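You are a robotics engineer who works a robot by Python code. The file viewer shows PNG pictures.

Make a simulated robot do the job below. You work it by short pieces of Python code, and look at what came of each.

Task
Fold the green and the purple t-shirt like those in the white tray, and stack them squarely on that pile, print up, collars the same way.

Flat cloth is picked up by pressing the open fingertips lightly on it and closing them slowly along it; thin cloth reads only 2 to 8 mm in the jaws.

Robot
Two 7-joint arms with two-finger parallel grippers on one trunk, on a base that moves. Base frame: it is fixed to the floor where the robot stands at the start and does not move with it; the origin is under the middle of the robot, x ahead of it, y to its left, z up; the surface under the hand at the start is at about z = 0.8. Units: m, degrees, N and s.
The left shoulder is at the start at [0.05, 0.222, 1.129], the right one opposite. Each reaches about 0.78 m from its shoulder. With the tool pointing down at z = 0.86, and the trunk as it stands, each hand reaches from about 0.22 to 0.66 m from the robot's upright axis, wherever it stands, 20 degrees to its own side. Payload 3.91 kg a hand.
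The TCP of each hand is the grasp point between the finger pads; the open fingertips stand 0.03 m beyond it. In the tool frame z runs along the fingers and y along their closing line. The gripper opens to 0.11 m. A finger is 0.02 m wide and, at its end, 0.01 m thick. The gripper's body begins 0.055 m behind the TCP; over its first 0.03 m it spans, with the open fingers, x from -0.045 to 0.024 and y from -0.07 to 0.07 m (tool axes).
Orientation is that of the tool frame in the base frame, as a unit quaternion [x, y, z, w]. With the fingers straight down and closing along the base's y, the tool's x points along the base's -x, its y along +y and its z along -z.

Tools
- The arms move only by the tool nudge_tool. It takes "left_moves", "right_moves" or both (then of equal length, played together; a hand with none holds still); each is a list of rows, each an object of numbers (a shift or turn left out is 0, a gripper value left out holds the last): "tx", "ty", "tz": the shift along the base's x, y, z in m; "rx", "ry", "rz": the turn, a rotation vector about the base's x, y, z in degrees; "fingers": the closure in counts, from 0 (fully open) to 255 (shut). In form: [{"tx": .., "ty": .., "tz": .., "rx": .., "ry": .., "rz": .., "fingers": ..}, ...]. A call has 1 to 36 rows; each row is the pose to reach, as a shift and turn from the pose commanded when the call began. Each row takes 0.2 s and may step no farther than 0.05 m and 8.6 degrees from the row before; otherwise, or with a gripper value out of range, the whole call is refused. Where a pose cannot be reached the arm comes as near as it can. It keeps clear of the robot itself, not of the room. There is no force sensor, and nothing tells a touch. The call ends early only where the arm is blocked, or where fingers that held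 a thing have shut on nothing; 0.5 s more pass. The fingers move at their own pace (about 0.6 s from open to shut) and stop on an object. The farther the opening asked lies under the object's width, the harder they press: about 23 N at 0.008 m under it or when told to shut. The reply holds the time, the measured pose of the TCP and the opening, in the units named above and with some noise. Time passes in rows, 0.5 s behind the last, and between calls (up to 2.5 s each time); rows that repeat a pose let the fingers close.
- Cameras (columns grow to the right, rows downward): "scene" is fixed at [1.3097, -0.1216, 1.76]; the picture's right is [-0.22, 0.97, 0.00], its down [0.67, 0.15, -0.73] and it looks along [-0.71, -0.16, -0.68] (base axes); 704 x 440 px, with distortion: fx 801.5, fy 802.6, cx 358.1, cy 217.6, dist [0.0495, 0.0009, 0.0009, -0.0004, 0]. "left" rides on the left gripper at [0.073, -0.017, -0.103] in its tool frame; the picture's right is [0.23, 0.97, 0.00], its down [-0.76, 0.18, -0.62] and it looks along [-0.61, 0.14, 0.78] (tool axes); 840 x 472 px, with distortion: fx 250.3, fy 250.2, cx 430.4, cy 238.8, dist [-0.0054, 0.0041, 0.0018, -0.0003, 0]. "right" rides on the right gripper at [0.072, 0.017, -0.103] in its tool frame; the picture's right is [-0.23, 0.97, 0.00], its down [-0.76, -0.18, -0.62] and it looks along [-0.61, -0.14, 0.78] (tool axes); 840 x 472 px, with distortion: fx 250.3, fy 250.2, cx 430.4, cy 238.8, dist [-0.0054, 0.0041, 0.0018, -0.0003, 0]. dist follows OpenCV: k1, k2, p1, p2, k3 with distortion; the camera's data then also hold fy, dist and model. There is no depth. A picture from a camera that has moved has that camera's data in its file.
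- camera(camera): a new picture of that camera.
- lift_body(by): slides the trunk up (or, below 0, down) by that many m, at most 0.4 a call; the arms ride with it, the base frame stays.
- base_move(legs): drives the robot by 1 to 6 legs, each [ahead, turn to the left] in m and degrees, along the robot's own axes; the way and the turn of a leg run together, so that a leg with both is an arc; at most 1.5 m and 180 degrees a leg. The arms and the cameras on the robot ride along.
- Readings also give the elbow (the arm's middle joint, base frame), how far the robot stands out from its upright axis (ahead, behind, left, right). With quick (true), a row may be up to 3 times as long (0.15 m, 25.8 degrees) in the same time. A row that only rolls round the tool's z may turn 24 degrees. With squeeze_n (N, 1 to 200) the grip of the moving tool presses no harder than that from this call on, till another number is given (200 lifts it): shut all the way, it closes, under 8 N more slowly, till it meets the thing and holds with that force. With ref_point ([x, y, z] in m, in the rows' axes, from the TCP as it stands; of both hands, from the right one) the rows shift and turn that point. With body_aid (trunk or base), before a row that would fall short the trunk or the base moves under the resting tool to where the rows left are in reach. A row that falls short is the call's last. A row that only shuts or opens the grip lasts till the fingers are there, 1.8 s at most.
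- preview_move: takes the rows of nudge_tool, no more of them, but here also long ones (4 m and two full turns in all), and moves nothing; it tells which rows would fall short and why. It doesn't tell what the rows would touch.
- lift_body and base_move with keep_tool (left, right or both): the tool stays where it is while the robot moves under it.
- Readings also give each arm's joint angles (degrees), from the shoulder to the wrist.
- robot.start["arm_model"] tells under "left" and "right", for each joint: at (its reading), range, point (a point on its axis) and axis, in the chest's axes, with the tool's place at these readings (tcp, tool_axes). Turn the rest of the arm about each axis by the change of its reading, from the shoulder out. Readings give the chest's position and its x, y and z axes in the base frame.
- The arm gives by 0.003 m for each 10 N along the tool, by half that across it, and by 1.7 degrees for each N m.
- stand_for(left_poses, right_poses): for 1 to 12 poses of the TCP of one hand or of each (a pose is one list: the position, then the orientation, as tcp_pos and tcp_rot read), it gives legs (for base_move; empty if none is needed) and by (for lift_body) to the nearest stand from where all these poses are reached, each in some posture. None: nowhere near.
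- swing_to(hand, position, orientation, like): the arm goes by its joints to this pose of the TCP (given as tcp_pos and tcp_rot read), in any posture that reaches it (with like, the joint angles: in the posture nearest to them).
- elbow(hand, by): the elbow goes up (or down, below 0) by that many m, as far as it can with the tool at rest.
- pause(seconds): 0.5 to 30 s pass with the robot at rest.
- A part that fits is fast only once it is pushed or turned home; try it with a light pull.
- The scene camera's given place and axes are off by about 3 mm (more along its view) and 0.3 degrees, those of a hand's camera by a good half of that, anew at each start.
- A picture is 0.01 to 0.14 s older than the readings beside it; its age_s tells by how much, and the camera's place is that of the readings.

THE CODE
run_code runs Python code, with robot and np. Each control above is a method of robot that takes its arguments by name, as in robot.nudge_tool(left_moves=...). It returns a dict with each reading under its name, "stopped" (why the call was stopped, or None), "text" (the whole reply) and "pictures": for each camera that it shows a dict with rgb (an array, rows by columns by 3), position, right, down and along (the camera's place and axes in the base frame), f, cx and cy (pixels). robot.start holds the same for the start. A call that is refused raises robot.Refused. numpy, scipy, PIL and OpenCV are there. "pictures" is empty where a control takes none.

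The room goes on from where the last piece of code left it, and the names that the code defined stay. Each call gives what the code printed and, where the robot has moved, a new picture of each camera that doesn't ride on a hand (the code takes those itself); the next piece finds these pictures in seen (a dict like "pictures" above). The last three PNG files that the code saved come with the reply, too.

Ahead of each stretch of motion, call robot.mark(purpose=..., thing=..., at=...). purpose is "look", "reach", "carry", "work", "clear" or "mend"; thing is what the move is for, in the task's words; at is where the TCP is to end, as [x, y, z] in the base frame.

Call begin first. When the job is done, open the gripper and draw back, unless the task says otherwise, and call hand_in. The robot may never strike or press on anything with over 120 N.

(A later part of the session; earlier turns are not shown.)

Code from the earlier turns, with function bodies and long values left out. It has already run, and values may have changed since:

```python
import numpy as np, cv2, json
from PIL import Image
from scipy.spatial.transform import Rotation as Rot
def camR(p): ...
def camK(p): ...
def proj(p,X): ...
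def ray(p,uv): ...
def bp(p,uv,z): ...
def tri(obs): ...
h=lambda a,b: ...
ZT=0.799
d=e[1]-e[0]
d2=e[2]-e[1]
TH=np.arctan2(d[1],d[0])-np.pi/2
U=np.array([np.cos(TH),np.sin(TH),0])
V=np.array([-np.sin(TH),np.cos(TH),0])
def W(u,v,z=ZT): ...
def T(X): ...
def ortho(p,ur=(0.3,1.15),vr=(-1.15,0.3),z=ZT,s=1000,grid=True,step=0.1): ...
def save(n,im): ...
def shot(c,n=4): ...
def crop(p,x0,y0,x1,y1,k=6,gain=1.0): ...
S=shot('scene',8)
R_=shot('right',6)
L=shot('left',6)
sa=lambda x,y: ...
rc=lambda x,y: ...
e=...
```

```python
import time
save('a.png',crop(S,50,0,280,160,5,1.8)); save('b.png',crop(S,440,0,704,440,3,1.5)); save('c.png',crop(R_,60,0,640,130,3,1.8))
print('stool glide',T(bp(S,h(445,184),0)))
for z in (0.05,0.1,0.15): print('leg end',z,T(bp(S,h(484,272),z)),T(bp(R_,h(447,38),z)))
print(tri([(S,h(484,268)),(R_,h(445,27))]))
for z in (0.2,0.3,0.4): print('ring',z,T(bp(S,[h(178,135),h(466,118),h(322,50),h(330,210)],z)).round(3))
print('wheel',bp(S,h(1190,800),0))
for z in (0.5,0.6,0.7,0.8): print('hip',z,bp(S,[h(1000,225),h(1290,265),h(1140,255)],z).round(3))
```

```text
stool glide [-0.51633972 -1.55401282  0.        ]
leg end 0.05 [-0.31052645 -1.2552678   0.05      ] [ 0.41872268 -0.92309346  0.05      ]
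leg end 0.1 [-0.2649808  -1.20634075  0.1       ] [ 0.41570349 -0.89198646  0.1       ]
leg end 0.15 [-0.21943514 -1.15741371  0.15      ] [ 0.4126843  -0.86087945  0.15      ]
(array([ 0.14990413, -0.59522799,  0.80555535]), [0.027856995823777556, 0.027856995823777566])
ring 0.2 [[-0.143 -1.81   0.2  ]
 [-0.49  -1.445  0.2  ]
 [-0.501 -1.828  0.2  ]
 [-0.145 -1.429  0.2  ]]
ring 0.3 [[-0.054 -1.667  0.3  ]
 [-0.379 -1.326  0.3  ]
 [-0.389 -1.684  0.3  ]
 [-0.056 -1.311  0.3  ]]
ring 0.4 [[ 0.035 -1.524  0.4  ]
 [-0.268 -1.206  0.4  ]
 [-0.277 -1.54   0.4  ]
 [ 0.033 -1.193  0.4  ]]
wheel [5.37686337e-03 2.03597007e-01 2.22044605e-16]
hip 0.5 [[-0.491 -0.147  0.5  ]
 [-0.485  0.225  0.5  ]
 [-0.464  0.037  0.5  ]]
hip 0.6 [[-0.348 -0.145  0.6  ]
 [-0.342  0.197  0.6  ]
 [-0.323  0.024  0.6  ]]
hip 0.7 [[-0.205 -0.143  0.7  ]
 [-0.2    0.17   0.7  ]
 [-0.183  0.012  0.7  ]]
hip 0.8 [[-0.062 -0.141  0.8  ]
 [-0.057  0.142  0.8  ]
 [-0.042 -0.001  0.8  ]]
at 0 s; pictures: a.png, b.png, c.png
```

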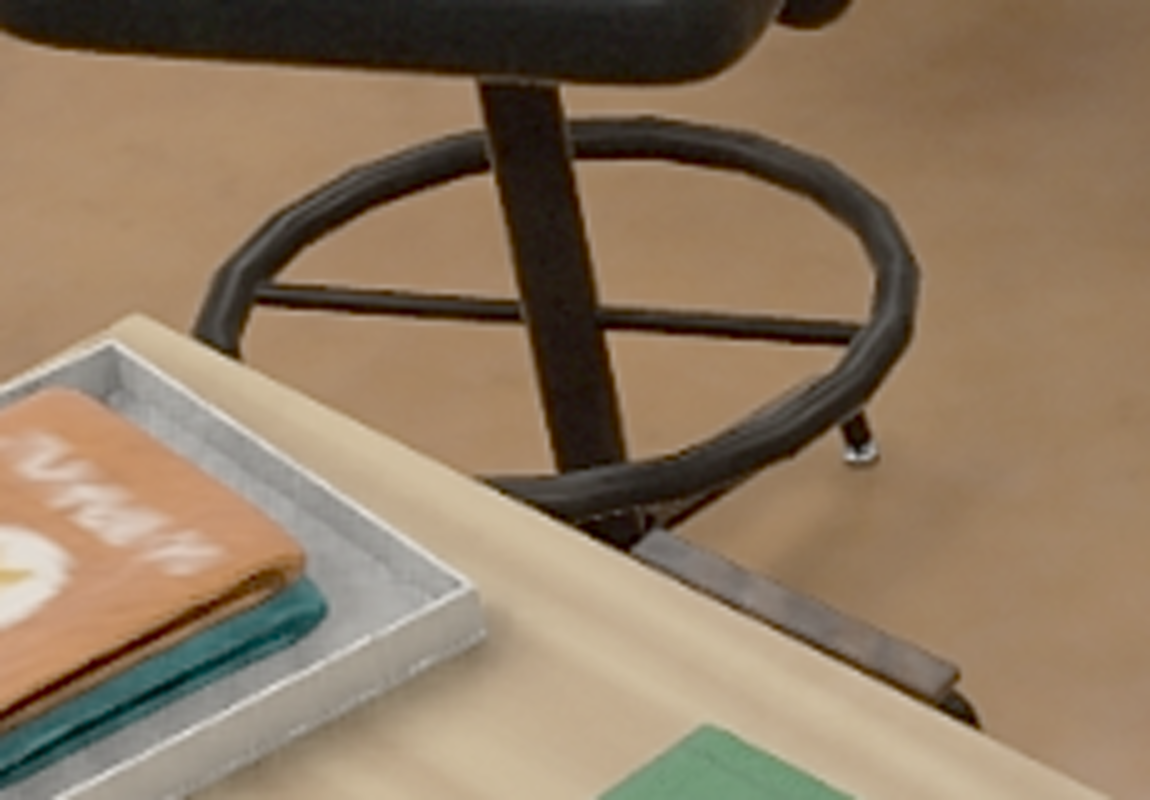

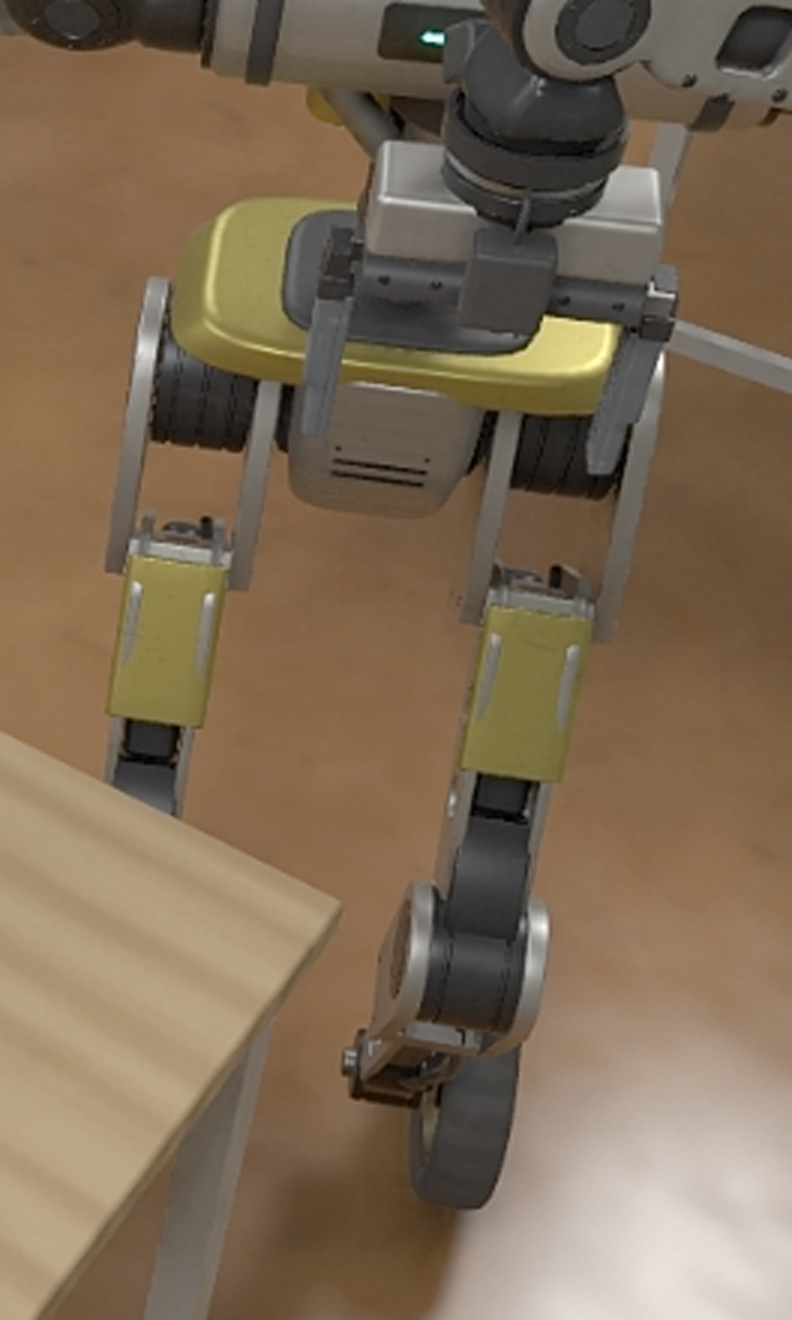

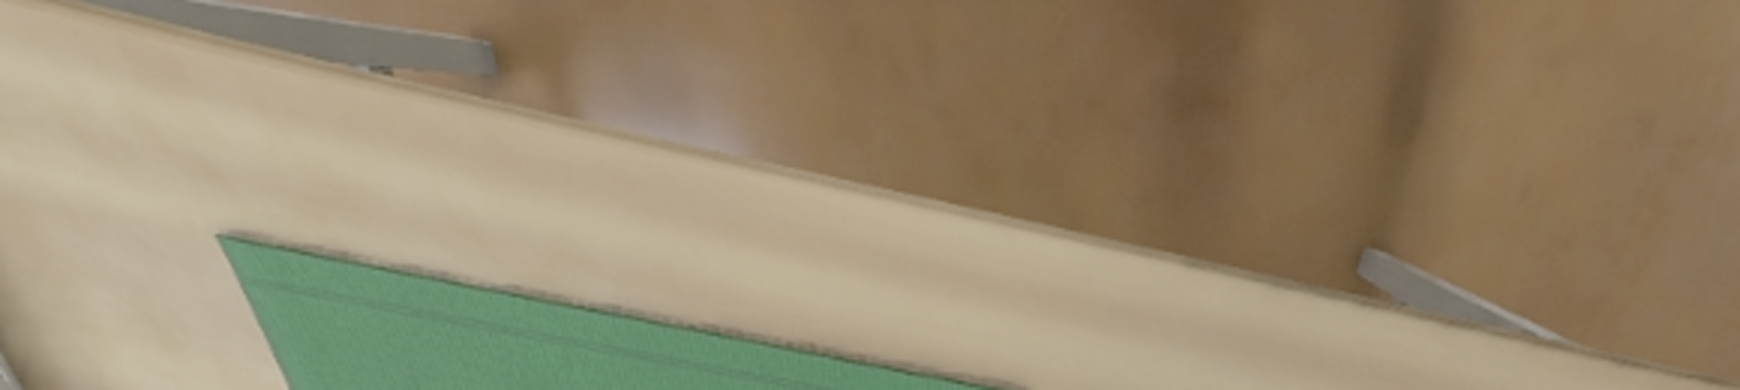

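```python
from scipy.spatial.transform import Slerp
RT=Rot.from_euler('z',TH); R0=Rot.from_matrix(np.diag([-1.,1,-1]))
def ori(yaw=0,du=0,dv=0):
    return Rot.from_rotvec(np.radians([dv,-du,0]))*Rot.from_euler('z',yaw,degrees=True)*R0
HANDS=('left','right')
last=robot.start
CMD={}
def cnt(o): return float(np.clip(255*(1-o/0.11),0,255))
def meas(hd,r=None):
    r=r or last
    Rr=RT.inv()*Rot.from_quat(r[hd+'_tcp_rot']); p=T(np.array(r[hd+'_tcp_pos']))
    return p+Rr.apply([0,0,0.03]),Rr
def sync(r=None,hands=HANDS):
    for hd in hands:
        p,Rr=meas(hd,r); CMD[hd]=dict(p=p,R=Rr,o=CMD.get(hd,{}).get('o',0.11))
sync()
def base(r=None):
    r=r or last; x,y,a=r['robot x, y, heading']; t=T(np.array([x,y,0.])); return np.array([t[0],t[1],a-np.degrees(TH)])
def status(r=None):
    r=r or last
    print('t',r['t'],'stopped',r['stopped'],'base',base(r).round(3),'chest z',r['chest position'][2])
    for hd in HANDS:
        p,Rr=meas(hd,r); c=CMD[hd]
        print(hd,'tip',p.round(4),'err mm',((p-c['p'])*1000).round(1),'ang',round(np.degrees((Rr*c['R'].inv()).magnitude()),1),'open',r[hd+'_opening'],'elbow',T(np.array(r[hd+'_elbow'])).round(2),'q',r[hd+'_joint angles'])
def K(p=None,R=None,o=None,n=None): return dict(p=None if p is None else np.array(p,float),R=R,o=o,n=n)
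def expand(keys,speed=0.04,rs=7.5,start=None):
    # keys: {hand:[K,...]} of equal length; tip poses in the table frame
    hs=list(keys); cur={hd:dict((start or CMD)[hd]) for hd in hs}; out={hd:[] for hd in hs}
    for i in range(len(keys[hs[0]])):
        tg={}; n=1
        for hd in hs:
            k=keys[hd][i]; c=cur[hd]
            tg[hd]=dict(p=c['p'] if k['p'] is None else k['p'],R=c['R'] if k['R'] is None else k['R'],o=c['o'] if k['o'] is None else k['o'])
            a=np.degrees((tg[hd]['R']*c['R'].inv()).magnitude())
            dist=np.linalg.norm(tg[hd]['p']-c['p'])+0.03*np.radians(a)
            n=max(n,k['n'] or 1,int(np.ceil(dist/speed-1e-6)),int(np.ceil(a/rs-1e-6)))
        for hd in hs:
            c=cur[hd]; t=tg[hd]; rv=(t['R']*c['R'].inv()).as_rotvec()
            for j in range(1,n+1):
                s=j/n; out[hd].append(dict(p=c['p']+(t['p']-c['p'])*s,R=Rot.from_rotvec(rv*s)*c['R'],o=c['o']+(t['o']-c['o'])*s))
            cur[hd]=t
    return out
def tcpW(c): return RT.apply(c['p']-c['R'].apply([0,0,0.03]))
def torows(hd,seq,fing=True):
    c=CMD[hd]; p0=tcpW(c); rows=[]
    for s in seq:
        d=tcpW(s)-p0; rv=np.degrees(RT.apply((s['R']*c['R'].inv()).as_rotvec()))
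        row=dict(tx=d[0],ty=d[1],tz=d[2],rx=rv[0],ry=rv[1],rz=rv[2])
        if fing: row['fingers']=round(cnt(s['o']))
        rows.append({k:round(float(v),5) for k,v in row.items()})
    return rows
def preview(keys,**kw):
    seq=expand(keys,**kw); n=len(next(iter(seq.values())))
    idx=np.unique(np.linspace(0,n-1,min(n,36)).round().astype(int))
    r=robot.preview_move(**{hd+'_moves':torows(hd,[seq[hd][i] for i in idx]) for hd in seq})
    print('rows',n,'|',r['text'][:900]); return r
def play(seq,**kw):
    global last
    n=len(next(iter(seq.values())))
    for i in range(0,n,36):
        last=robot.nudge_tool(**{hd+'_moves':torows(hd,seq[hd][i:i+36]) for hd in seq},**kw)
        for hd in seq: CMD[hd]=dict(seq[hd][min(i+35,n-1)])
        bad=[hd for hd in seq if np.linalg.norm(meas(hd)[0]-CMD[hd]['p'])>0.012]
        if last['stopped'] or bad:
            print('!! ',last['text']); return False
    return True
def go(keys,speed=0.04,rs=7.5,**kw):
    ok=play(expand(keys,speed,rs),**kw); status(); return ok
def mark(purpose,thing,tip):
    robot.mark(purpose=purpose,thing=thing,at=[round(float(x),3) for x in RT.apply(np.array(tip,float)+[0,0,0.03])])
def drive(legs,**kw):
    global last
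    last=robot.base_move(legs=legs,**kw); sync(); status()
def simlegs(legs,b=None):
    u,v,a=base() if b is None else b; a=np.radians(a)
    for d,t in legs:
        t=np.radians(t)
        for i in range(50): a+=t/100; u+=d/50*np.cos(a); v+=d/50*np.sin(a); a+=t/100
        print(round(u,3),round(v,3),round(np.degrees(a),1))
print(base())
from scipy.optimize import fsolve
def endlegs(legs,b):
    u,v,a=b; a=np.radians(a)
    for d,t in legs:
        t=np.radians(t)
        for i in range(50): a+=t/100; u+=d/50*np.cos(a); v+=d/50*np.sin(a); a+=t/100
    return np.array([u,v,np.degrees(a)])
b0=base()
f=lambda x:[[0,x[0]-b0[2]],[x[1],0],[0.32,-x[0]]]
x=fsolve(lambda x:endlegs(f(x),b0)[:2]-[0.215,-0.417],[-85,0.2]); legs=[[float(a),float(b)] for a,b in f(x)]; print(legs); simlegs(legs)
mark('reach','green t-shirt',[0.79,-0.18,0.80])
drive(legs)
print(last['text'])
```

```text
[-1.57412021e-03 -1.48813828e-04  2.38355137e+01]
[[0.0, -111.70186306243026], [0.21609666566395358, 0.0], [0.32, 87.86634936385279]]
-0.002 -0.0 -87.9
0.006 -0.216 -87.9
0.215 -0.417 -0.0
t 10.2 stopped None base [ 0.221 -0.416  0.836] chest z 1.1295
left tip [ 0.6459 -0.4215  1.1045] err mm [0. 0. 0.] ang 0.0 open 0.11 elbow [ 0.54 -0.16  1.25] q [113.7, 8.5, -84.8, 76.5, -68.7, 103.4, -108.3]
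right tip [ 0.5263 -0.7808  1.0305] err mm [0. 0. 0.] ang 0.0 open 0.11 elbow [ 0.3  -0.93  1.15] q [155.6, 86.8, -131.0, 122.9, -73.4, 108.9, -142.4]
t: 10.2
left_tcp_pos: [0.4205, -0.6466, 1.1345]
left_tcp_rot: [0.197, 0.98, 0.0, 0.0]
left_opening: 0.11
left_joint angles: [113.7, 8.5, -84.8, 76.5, -68.7, 103.4, -108.3]
left_elbow: [0.423, -0.367, 1.251]
right_tcp_pos: [0.166, -0.9269, 1.0605]
right_tcp_rot: [0.199, 0.98, 0.0, -0.002]
right_opening: 0.11
right_joint angles: [155.6, 86.8, -131.0, 122.9, -73.4, 108.9, -142.4]
right_elbow: [-0.1, -0.978, 1.153]
trunk travel left (down, up): [-0.371, 0.111]
robot x, y, heading: [0.0343, -0.47, -23.0]
stands out: [0.47, 0.29, 0.31, 0.58]
chest position: [0.0314, -0.4705, 1.1295]
chest axes: [[0.922, -0.3871, 0.0002], [0.3871, 0.922, 0.0], [-0.0001, 0.0001, 1.0]]
cut short: leg 3
at 10 s; pictures: scene
```

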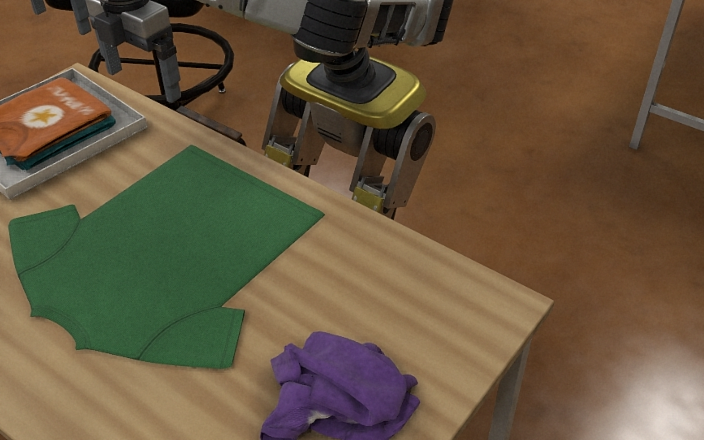

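```python
S1=shot('scene',4); R1=shot('right',6); L1=shot('left',6)
save('a.png',crop(R1,0,0,840,472,2,1.2)); save('b.png',crop(L1,0,0,840,472,2,1.2))
save('o1.png',ortho(R1,(0.38,0.85),(-1.05,-0.6),z=0.838,s=2000,step=0.05))
```

```text
at 10 s; pictures: a.png, b.png, o1.png
```

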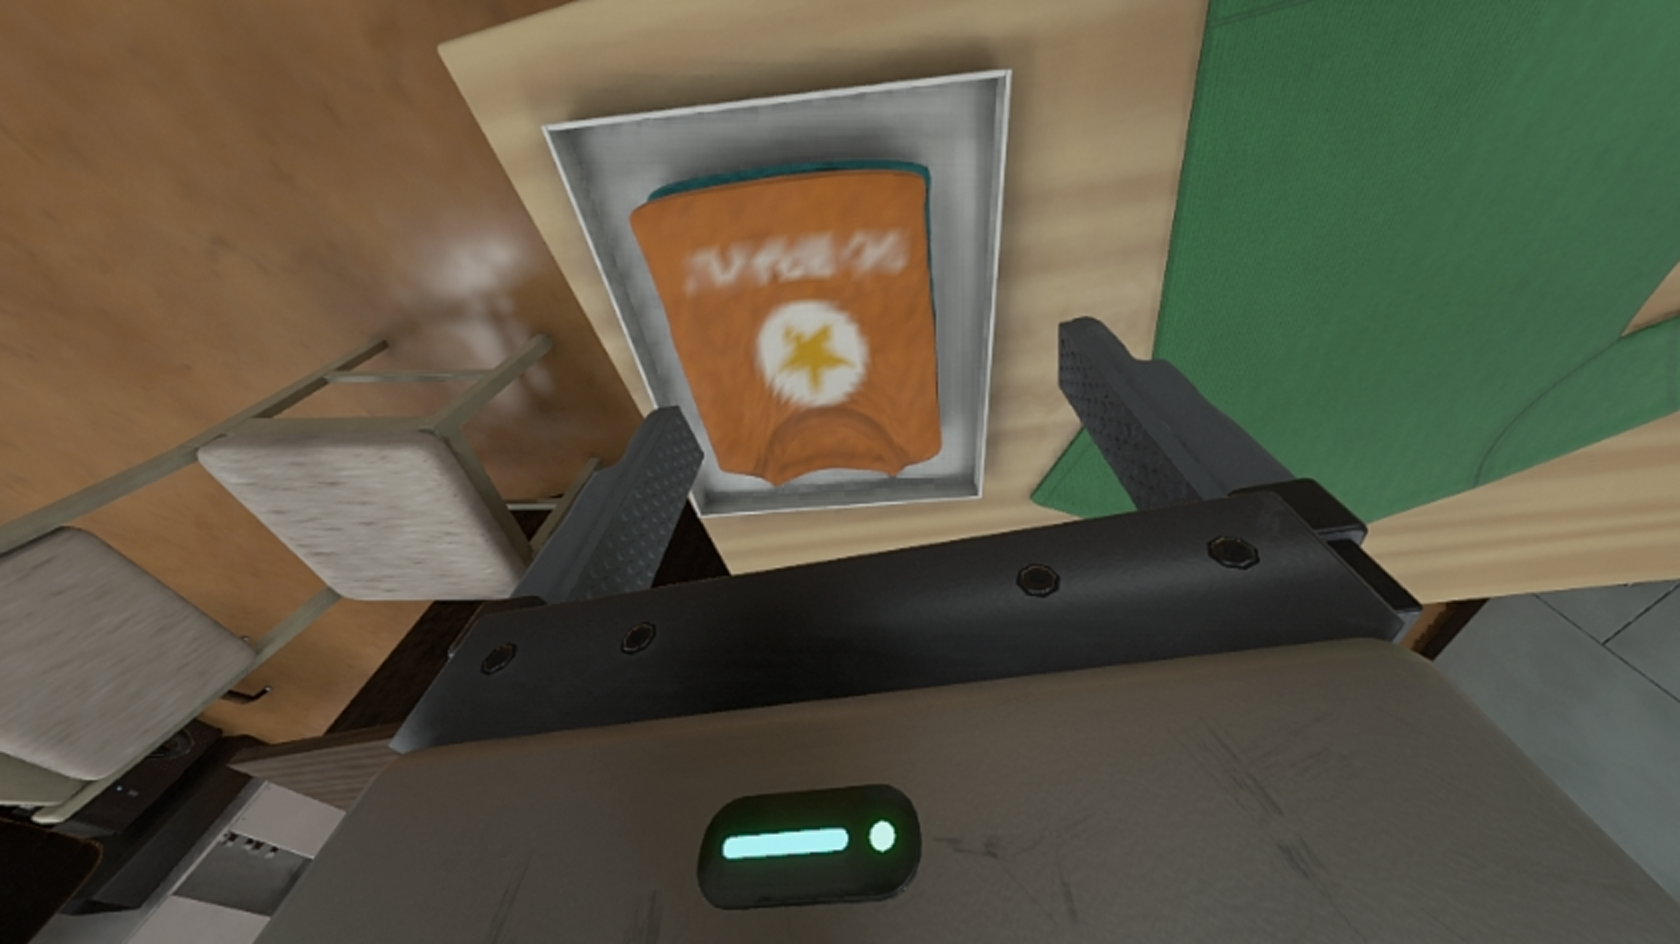

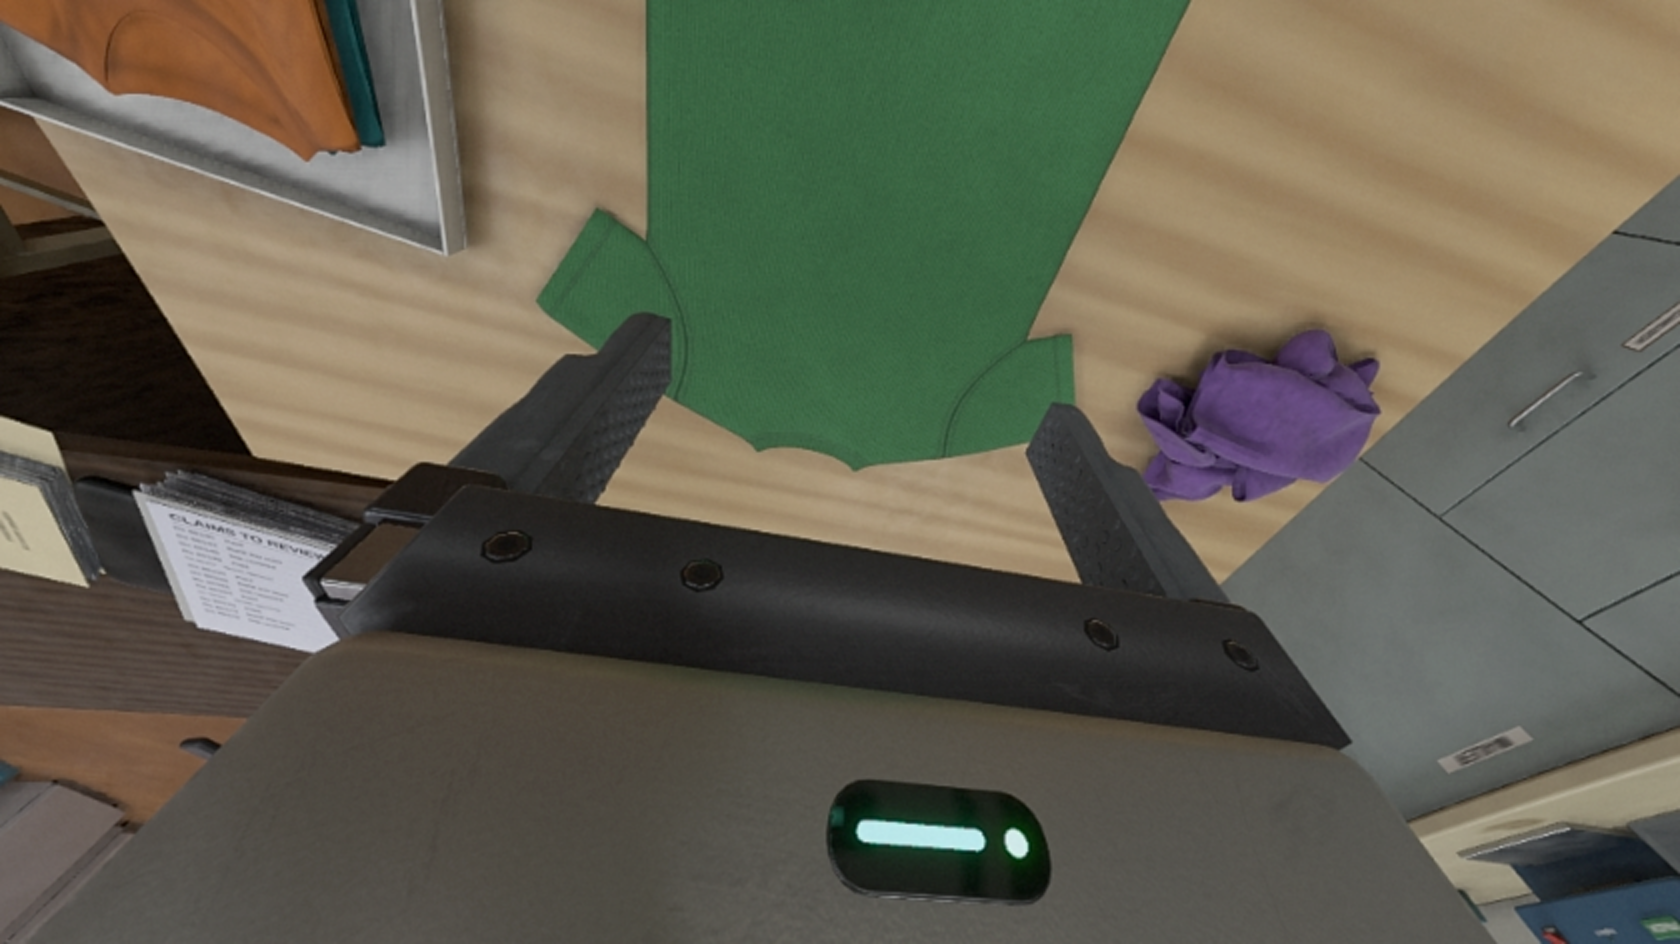

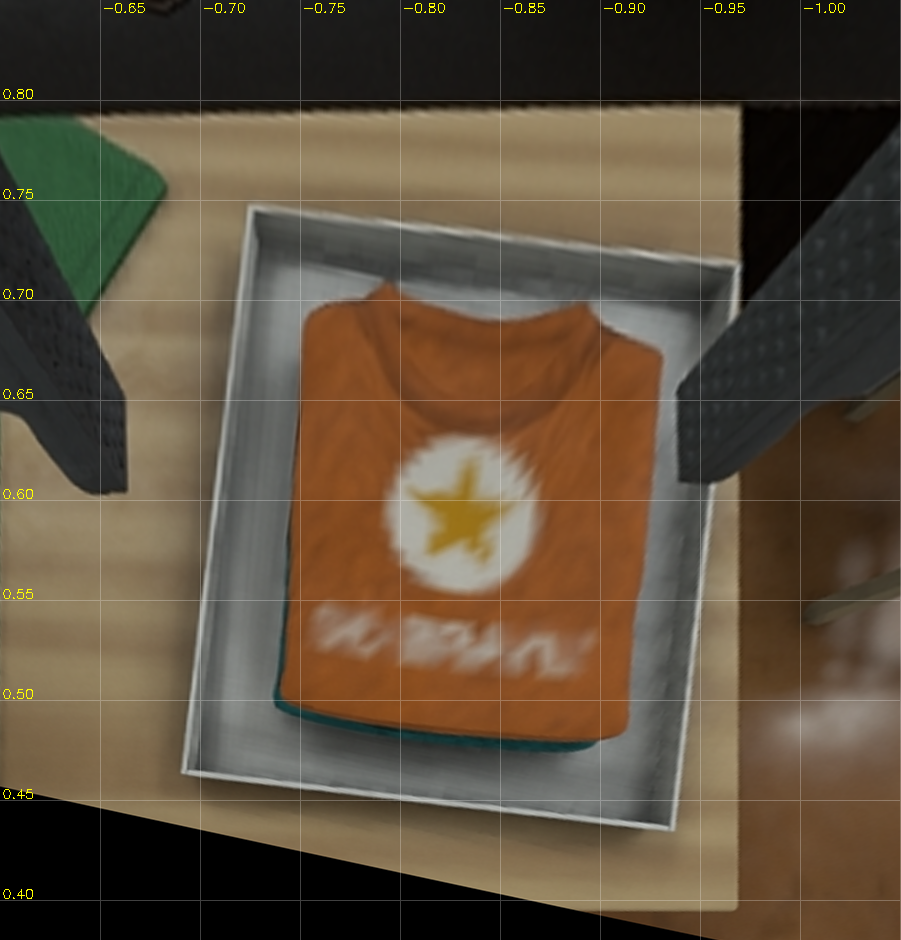

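```python
print('L1', T(bp(L1,[h(598,208),h(537,300),h(648,241),h(757,450),h(856,469),h(1071,335),h(1028,340)],0.802)).round(3))
print('R1', T(bp(R1,[h(1032,497)],0.802)).round(3))
print('R0', T(bp(R_,[h(265,157),h(807,264),h(366,466),h(342,527)],0.802)).round(3))
print('L0', T(bp(L,[h(247,228),h(326,352),h(188,214)],0.802)).round(3))
print('S', T(bp(S,[h(384,290),h(650,429),h(489,620),h(464,735),h(148,410),h(20,442)],0.802)).round(3))
pl=[0.792,-0.190,0.80]; pr=[0.470,-0.272,0.80]
keys={'left':[K([0.792,-0.19,0.84],ori(),0.035),K(pl),K([0.792,-0.33,0.91],ori(dv=15)),K([0.792,-0.46,0.815],ori(dv=35))],
      'right':[K([0.47,-0.272,0.84],ori(),0.035),K(pr),K([0.47,-0.33,0.84],ori(dv=15)),K([0.47,-0.375,0.815],ori(dv=35))]}
r=preview(keys); print(r.keys())
```

```text
L1 [[ 0.699 -0.62   0.802]
 [ 0.787 -0.677  0.802]
 [ 0.714 -0.583  0.802]
 [ 0.9   -0.472  0.802]
 [ 0.899 -0.363  0.802]
 [ 0.701 -0.211  0.802]
 [ 0.715 -0.247  0.802]]
R1 [[ 0.79  -0.672  0.802]]
R0 [[ 0.453 -0.581  0.802]
 [ 0.454 -0.249  0.802]
 [ 0.701 -0.62   0.802]
 [ 0.789 -0.675  0.802]]
L0 [[ 0.702 -0.216  0.802]
 [ 0.791 -0.16   0.802]
 [ 0.717 -0.252  0.802]]
S [[ 0.453 -0.577  0.802]
 [ 0.454 -0.248  0.802]
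 [ 0.7   -0.212  0.802]
 [ 0.791 -0.152  0.802]
 [ 0.7   -0.619  0.802]
 [ 0.792 -0.673  0.802]]
rows 25 | left hand would fall short: row 22, 23, 24, 25 (row 22: joint 2 at its end (1 is at the shoulder); short by 0.015 m and 2.0 degrees; no clear posture reaches the last pose from here; it does with the base 0.2 m ahead and 0.0 to the left; with body_aid the robot looks for a place from which the rows are in reach)
dict_keys(['stopped', 'text', 'left hand would fall short', 'pictures'])
at 10 s; pictures: scene
```

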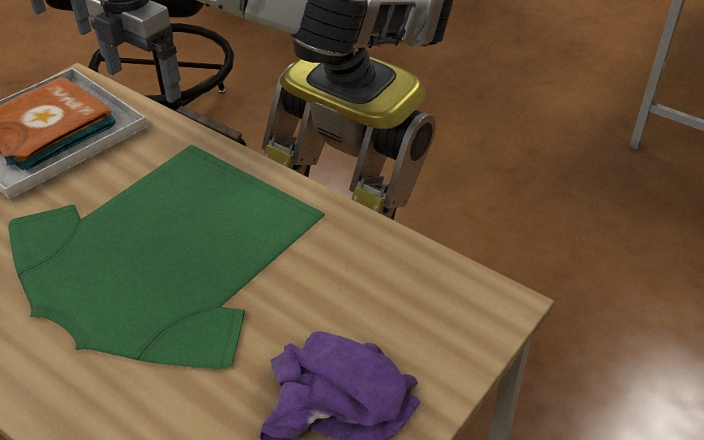

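```python
AM=robot.start['arm_model']
def fk(hd,q):
    m=AM[hd]; pts=np.array(m['point']); ax=np.array(m['axis']); dq=np.radians(np.array(q)-m['at'])
    Rm=np.eye(3); t=np.zeros(3); P=[];A=[]
    for i in range(7):
        P.append(Rm@pts[i]+t); a=ax[i]/np.linalg.norm(ax[i]); A.append(Rm@a)
        Ri=Rot.from_rotvec(a*dq[i]).as_matrix(); ti=pts[i]-Ri@pts[i]
        t=Rm@ti+t; Rm=Rm@Ri
    return Rm@np.array(m['tcp'])+t, Rm@np.array(m['tool_axes']).T, np.array(P), np.array(A)
def tochest(p,Rr,b=None,cz=None):
    b=base() if b is None else b; cz=cz or last['chest position'][2]
    Rb=Rot.from_euler('z',b[2],degrees=True)
    return Rb.inv().apply(np.array(p)-Rr.apply([0,0,0.03])-[b[0],b[1],cz]),(Rb.inv()*Rr)
def ik(hd,p,Rr,q0,b=None,cz=None,it=60):
    pc,Rc=tochest(p,Rr,b,cz); q=np.array(q0,float); rg=np.array(AM[hd]['range'])+[2,-2]
    for i in range(it):
        x,Rm,P,A=fk(hd,q); e=np.r_[pc-x,0.3*(Rc*Rot.from_matrix(Rm).inv()).as_rotvec()]
        if np.linalg.norm(e)<2e-4: break
        J=np.vstack([np.cross(A,x-P).T,0.3*A.T])
        for k in range(3):
            dq=np.degrees(J.T@np.linalg.solve(J@J.T+1e-4*np.eye(6),e))
            lock=((q<=rg[:,0]+1e-6)&(dq<0))|((q>=rg[:,1]-1e-6)&(dq>0))
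            if not lock.any(): break
            J[:,lock]=0
        dq*=min(1,10/max(1e-9,np.abs(dq).max())); q=np.clip(q+dq,rg[:,0],rg[:,1])
    return q,np.linalg.norm(e)
for du,dv in [(20,20),(25,25),(30,30),(35,30),(15,10)]:
    keys['left'][2]=K([0.792,-0.33,0.91],ori(du=du/2,dv=dv/2)); keys['left'][3]=K([0.792,-0.47,0.815],ori(du=du,dv=dv))
    print(du,dv); preview(keys)
    print(ik('left',[0.792,-0.47,0.815],ori(du=du,dv=dv),last['left_joint angles']))
```

```text
20 20
rows 25 | left hand would fall short: row 25 (row 25: joint 2 at its end (1 is at the shoulder); short by 0.009 m and 1.0 degrees; the last pose is in reach with the trunk moved by -0.05 m; with body_aid the robot looks for a place from which the rows are in reach)
(array([  74.78348295,  -21.        ,  -90.00830827,   33.51725722,
       -130.4259845 ,   85.83608216, -122.384729  ]), np.float64(0.009555827413170551))
25 25
rows 25 | left hand would fall short: row 25 (row 25: joint 2 at its end (1 is at the shoulder); short by 0.016 m and 2.0 degrees; the last pose is in reach with the trunk moved by -0.1 m; with body_aid the robot looks for a place from which the rows are in reach)
(array([  74.38234101,  -21.        ,  -94.86325689,   36.79092646,
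       -133.78999563,   87.6879148 , -117.27148091]), np.float64(0.015311579449365197))
30 30
rows 25 | left hand would fall short: row 25 (row 25: joint 2 at its end (1 is at the shoulder); short by 0.021 m and 3.0 degrees; no clear posture reaches the last pose from here; it does with the base 0.1 m ahead and 0.0 to the left; it does with the tool turned by [-10.0, -4.0, -10.0] degrees about the base axes; with body_aid the robot looks for a place from which the rows are in reach)
(array([  71.01581939,  -21.        ,  -92.71384313,   39.27669069,
       -145.03615403,   91.50022928, -115.02694105]), np.float64(0.021379253843348944))
35 30
rows 25 | left hand would fall short: row 25 (row 25: joint 2 at its end (1 is at the shoulder); short by 0.012 m and 2.0 degrees; the last pose is in reach with the trunk moved by -0.1 m; with body_aid the robot looks for a place from which the rows are in reach)
(array([  66.10347427,  -21.        ,  -86.18054171,   40.9323782 ,
       -158.70699083,   92.5169514 , -115.09987661]), np.float64(0.01549184844251911))
15 10
rows 25 | every row is in reach
(array([  83.3611381 ,  -18.89312188, -108.6634056 ,   32.92059971,
        -98.0561707 ,   74.76934629, -124.54460518]), np.float64(9.215040381654623e-05))
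at 10 s; pictures: scene
```

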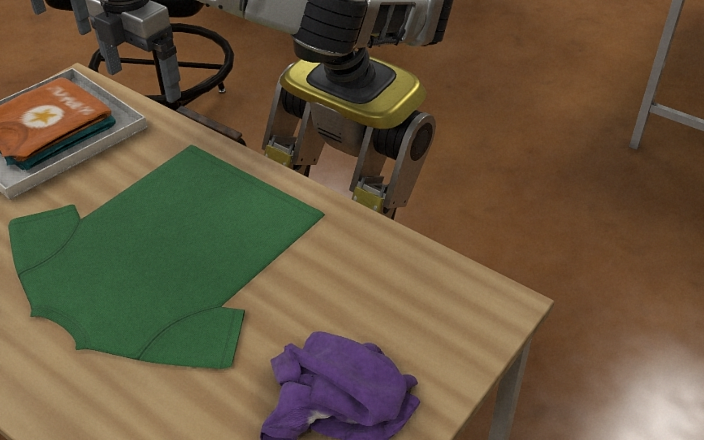

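```python
for du,dv in [(30,20),(35,22),(25,17)]:
    keys['left'][2]=K([0.792,-0.33,0.91],ori(du=du/2,dv=dv/2)); keys['left'][3]=K([0.792,-0.47,0.815],ori(du=du,dv=dv))
    print(du,dv); preview(keys)
mark('reach','green t-shirt',[0.788,-0.186,0.80])
go({'left':[K([0.74,-0.22,0.95],ori(),0.06),K([0.788,-0.186,0.835],ori(),0.036)],
    'right':[K([0.475,-0.36,0.93],ori(),0.06),K([0.470,-0.272,0.835],ori(),0.036)]},speed=0.045)
def look(k=2,gain=1.2,n=2):
    global Lp,Rp
    Lp=shot('left',n); Rp=shot('right',n)
    save('l.png',crop(Lp,120,0,740,330,k,gain)); save('r.png',crop(Rp,120,0,740,330,k,gain))
look()
```

```text
30 20
rows 25 | every row is in reach
35 22
rows 25 | every row is in reach
25 17
rows 25 | every row is in reach
t 13.3 stopped None base [ 0.221 -0.416  0.836] chest z 1.1298
left tip [ 0.7879 -0.1858  0.835 ] err mm [-0.1  0.2  0. ] ang 0.2 open 0.0358 elbow [ 0.53 -0.06  1.1 ] q [85.1, 28.8, -96.7, 59.2, -89.1, 80.2, -150.7]
right tip [ 0.4696 -0.2714  0.8347] err mm [-0.4  0.6 -0.3] ang 0.1 open 0.0361 elbow [ 0.54 -0.51  1.19] q [105.4, -20.0, -114.2, 95.5, -76.5, 59.9, -70.2]
at 13 s; pictures: scene, l.png, r.png
```

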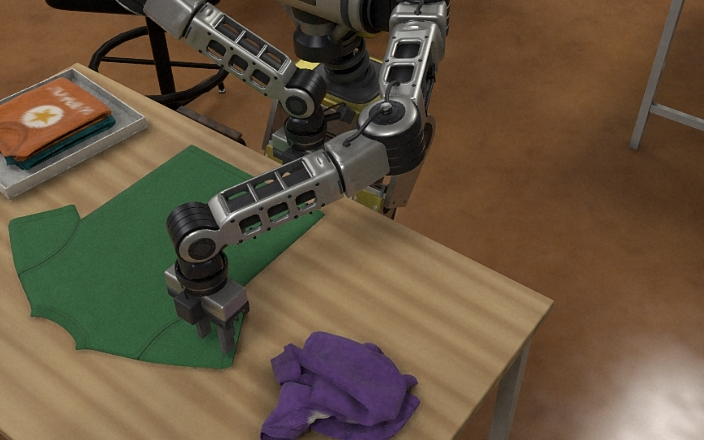

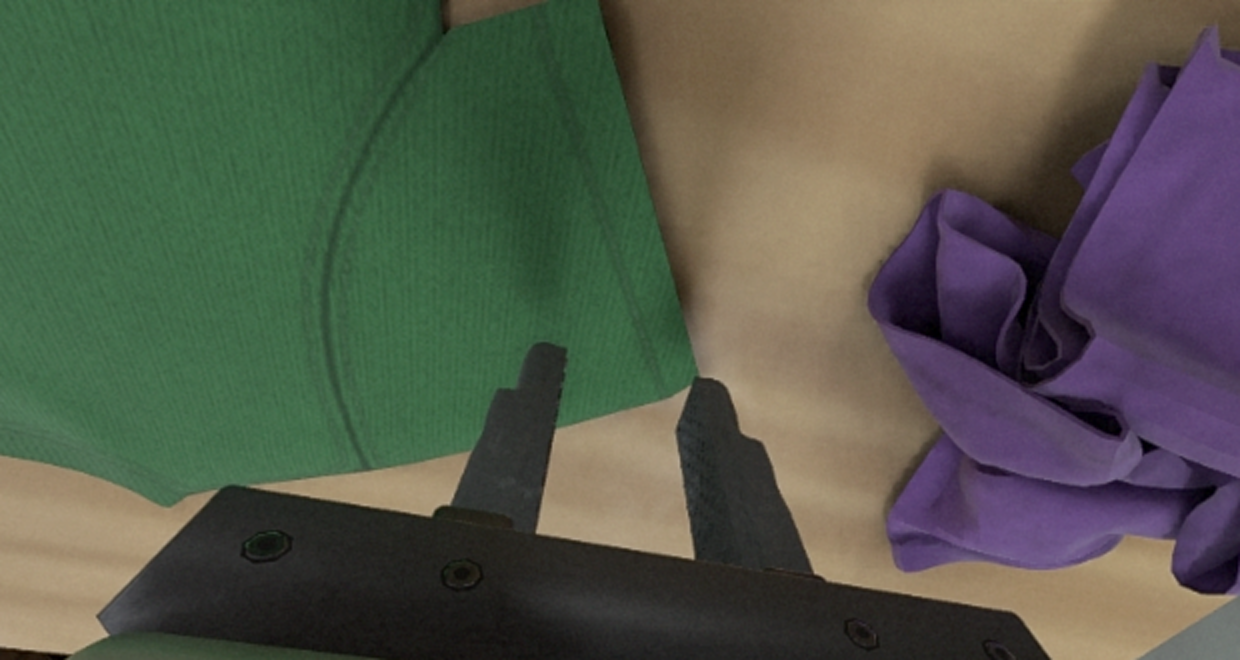

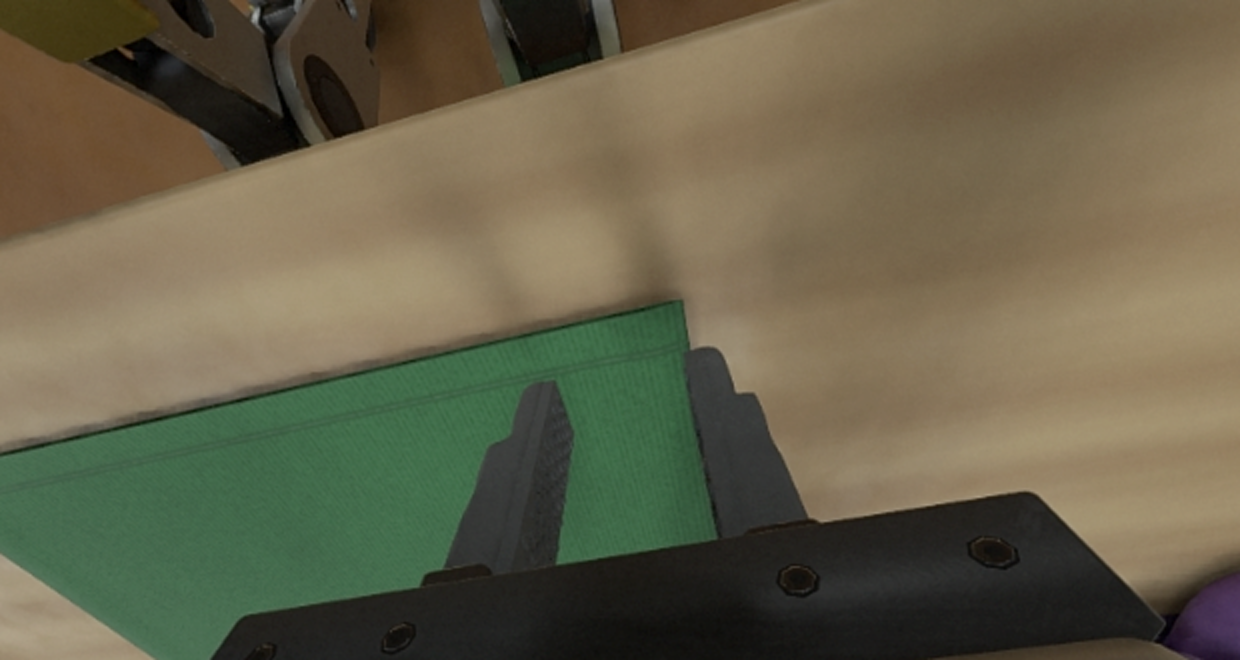

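```python
c2=lambda x,y:(120+(x+.5)/2-.5,(y+.5)/2-.5)
for n,o in {'hem':[(Rp,c2(682,300)),(R_,h(807,264)),(S,h(650,429))],'pit':[(Lp,c2(445,30)),(L1,h(1028,340)),(L,h(188,214))],'collar':[(Lp,c2(168,505)),(L1,h(856,469))]}.items():
    X,e=tri(o); print(n,T(X).round(4),np.round(e,4))
print(T(bp(Rp,c2(682,300),0.803)),T(bp(Lp,c2(697,378),0.803)))
def oview(p,c,z=0.803,r=0.1,s=3000,step=0.02,gain=1.2):
    im=ortho(p,(c[0]-r,c[0]+r),(c[1]-r,c[1]+r),z,s,True,step); return (255*(im/255.)**(1/gain)).astype(np.uint8)
save('o.png',np.hstack([oview(Lp,(0.78,-0.2)),oview(Rp,(0.48,-0.28))]))
```

```text
hem [ 0.4552 -0.2482  0.8031] [0.0016 0.0013 0.0009]
pit [ 0.7144 -0.2479  0.8049] [0.0013 0.0003 0.0011]
collar [ 0.8995 -0.3631  0.8032] [0.0016 0.0016]
[ 0.45696305 -0.24838846  0.803     ] [ 0.79146617 -0.15644311  0.803     ]
at 13 s; pictures: o.png
```

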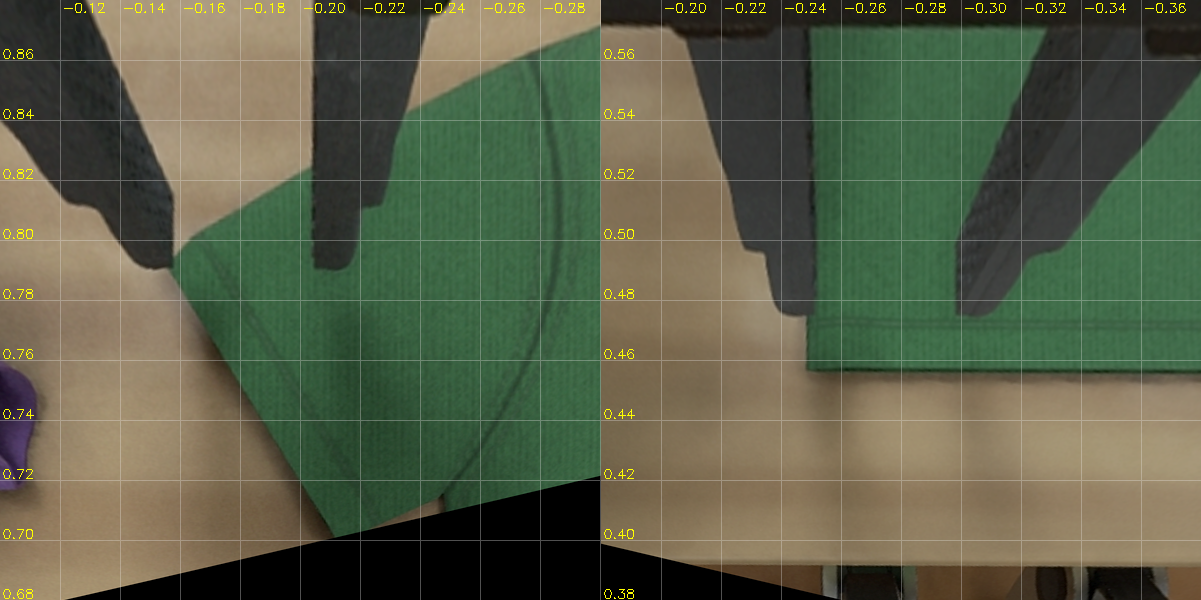

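```python
go({'left':[K([0.790,-0.182,0.81],n=1),K([0.790,-0.182,0.7995],n=2)],
    'right':[K([0.472,-0.270,0.81],n=1),K([0.472,-0.270,0.7995],n=2)]})
def look(k=3,gain=1.2,n=2,box=(270,60,600,300)):
    global Lp,Rp
    Lp=shot('left',n); Rp=shot('right',n)
    save('lr.png',np.hstack([crop(Lp,*box,k,gain)[::-1,::-1],crop(Rp,*box,k,gain)[::-1,::-1]]))
look()
for i in range(3):
    r=robot.camera(camera='left'); print({k:v for k,v in r.items() if k not in('pictures',)})
```

```text
t 14.6 stopped None base [ 0.221 -0.416  0.836] chest z 1.1295
left tip [ 0.7903 -0.1821  0.8025] err mm [ 0.3 -0.1  3. ] ang 0.2 open 0.0358 elbow [ 0.53 -0.07  1.09] q [81.8, 27.4, -97.3, 55.6, -90.0, 76.8, -152.4]
right tip [ 0.4715 -0.2693  0.8023] err mm [-0.5  0.7  2.8] ang 0.3 open 0.0353 elbow [ 0.55 -0.52  1.14] q [94.4, -18.9, -113.5, 92.6, -86.7, 65.2, -69.0]
{'stopped': None, 'text': 'taken', 'taken': ''}
{'stopped': None, 'text': 'taken', 'taken': ''}
{'stopped': None, 'text': 'taken', 'taken': ''}
at 15 s; pictures: scene, lr.png
```

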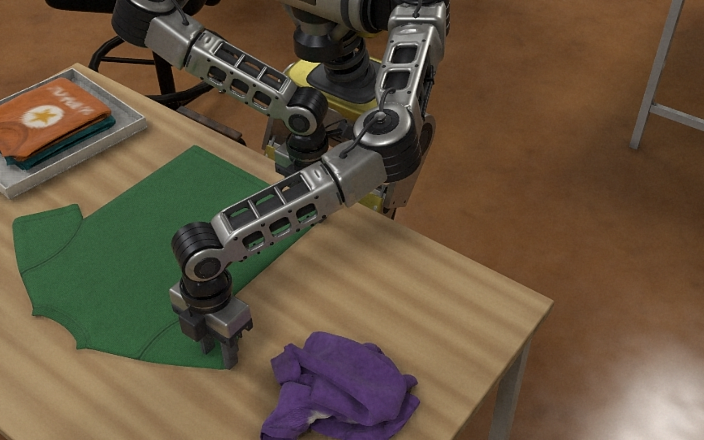

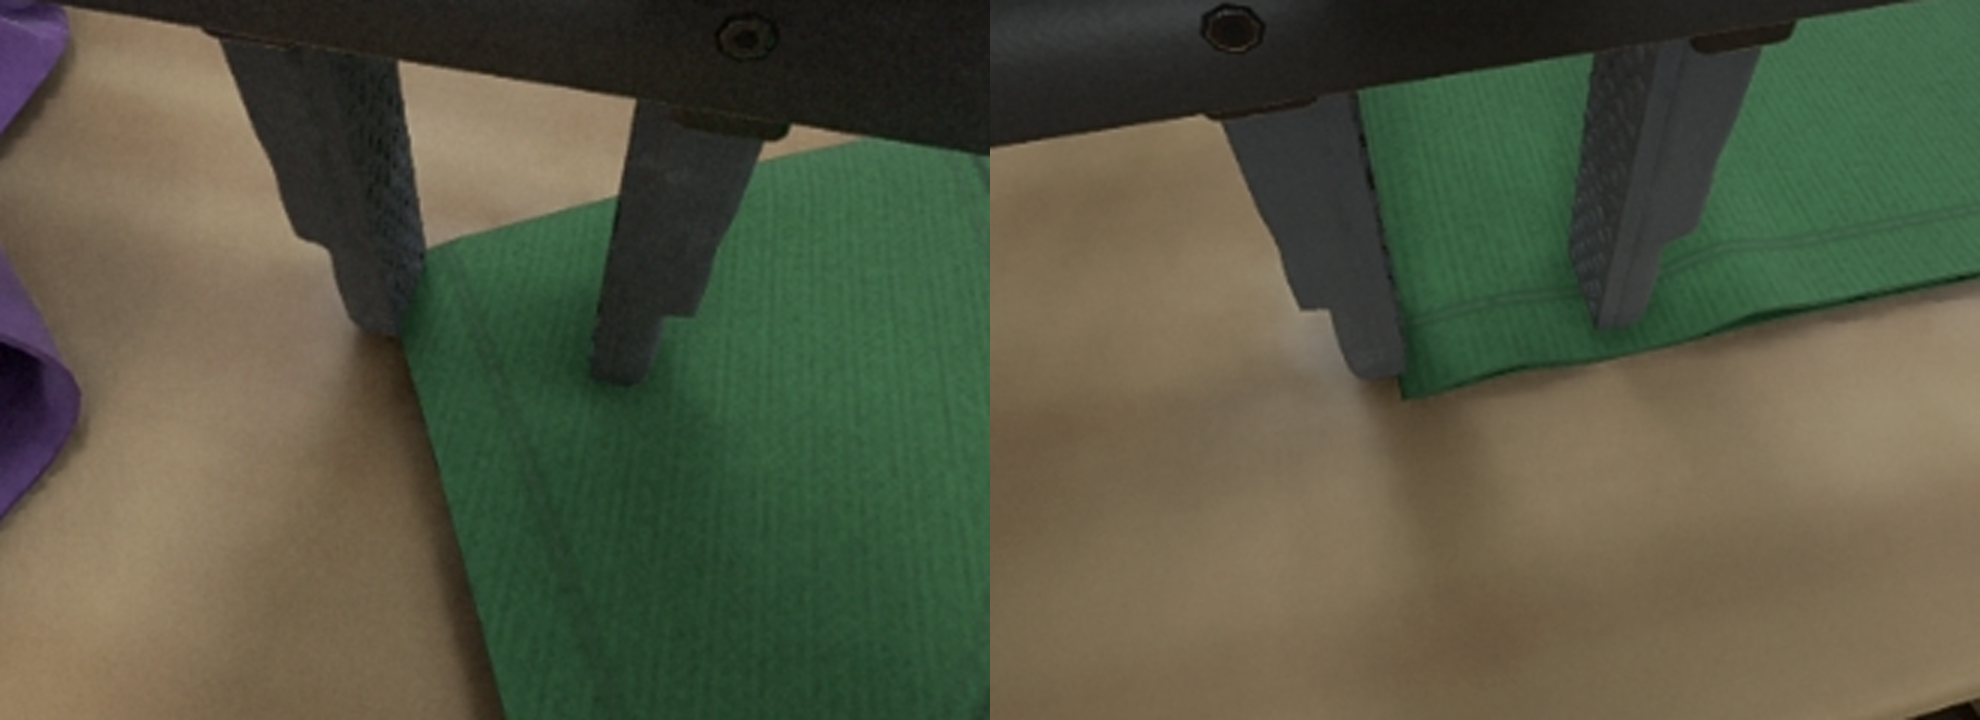

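```python
mark('work','green t-shirt',[0.79,-0.47,0.815])
go({'left':[K([0.790,-0.194,0.8005],o=0.010,n=6),K([0.790,-0.196,0.8005],o=0.0,n=1),K(n=1)],
    'right':[K([0.472,-0.282,0.8005],o=0.010,n=6),K([0.472,-0.284,0.8005],o=0.0,n=1),K(n=1)]})
look()
save('o.png',ortho(shot('scene',2),(0.38,1.0),(-0.8,0.0),0.803,1500,step=0.05))
```

```text
t 16.6 stopped None base [ 0.221 -0.416  0.836] chest z 1.1283
left tip [ 0.7904 -0.196   0.8026] err mm [0.4 0.  2.1] ang 0.3 open 0.0035 elbow [ 0.54 -0.08  1.09] q [81.9, 26.2, -97.2, 56.0, -90.1, 76.9, -150.9]
right tip [ 0.472  -0.283   0.8026] err mm [0.  1.  2.1] ang 0.3 open 0.0038 elbow [ 0.55 -0.54  1.14] q [93.7, -15.7, -112.7, 96.2, -88.8, 65.8, -67.9]
at 17 s; pictures: scene, lr.png, o.png
```

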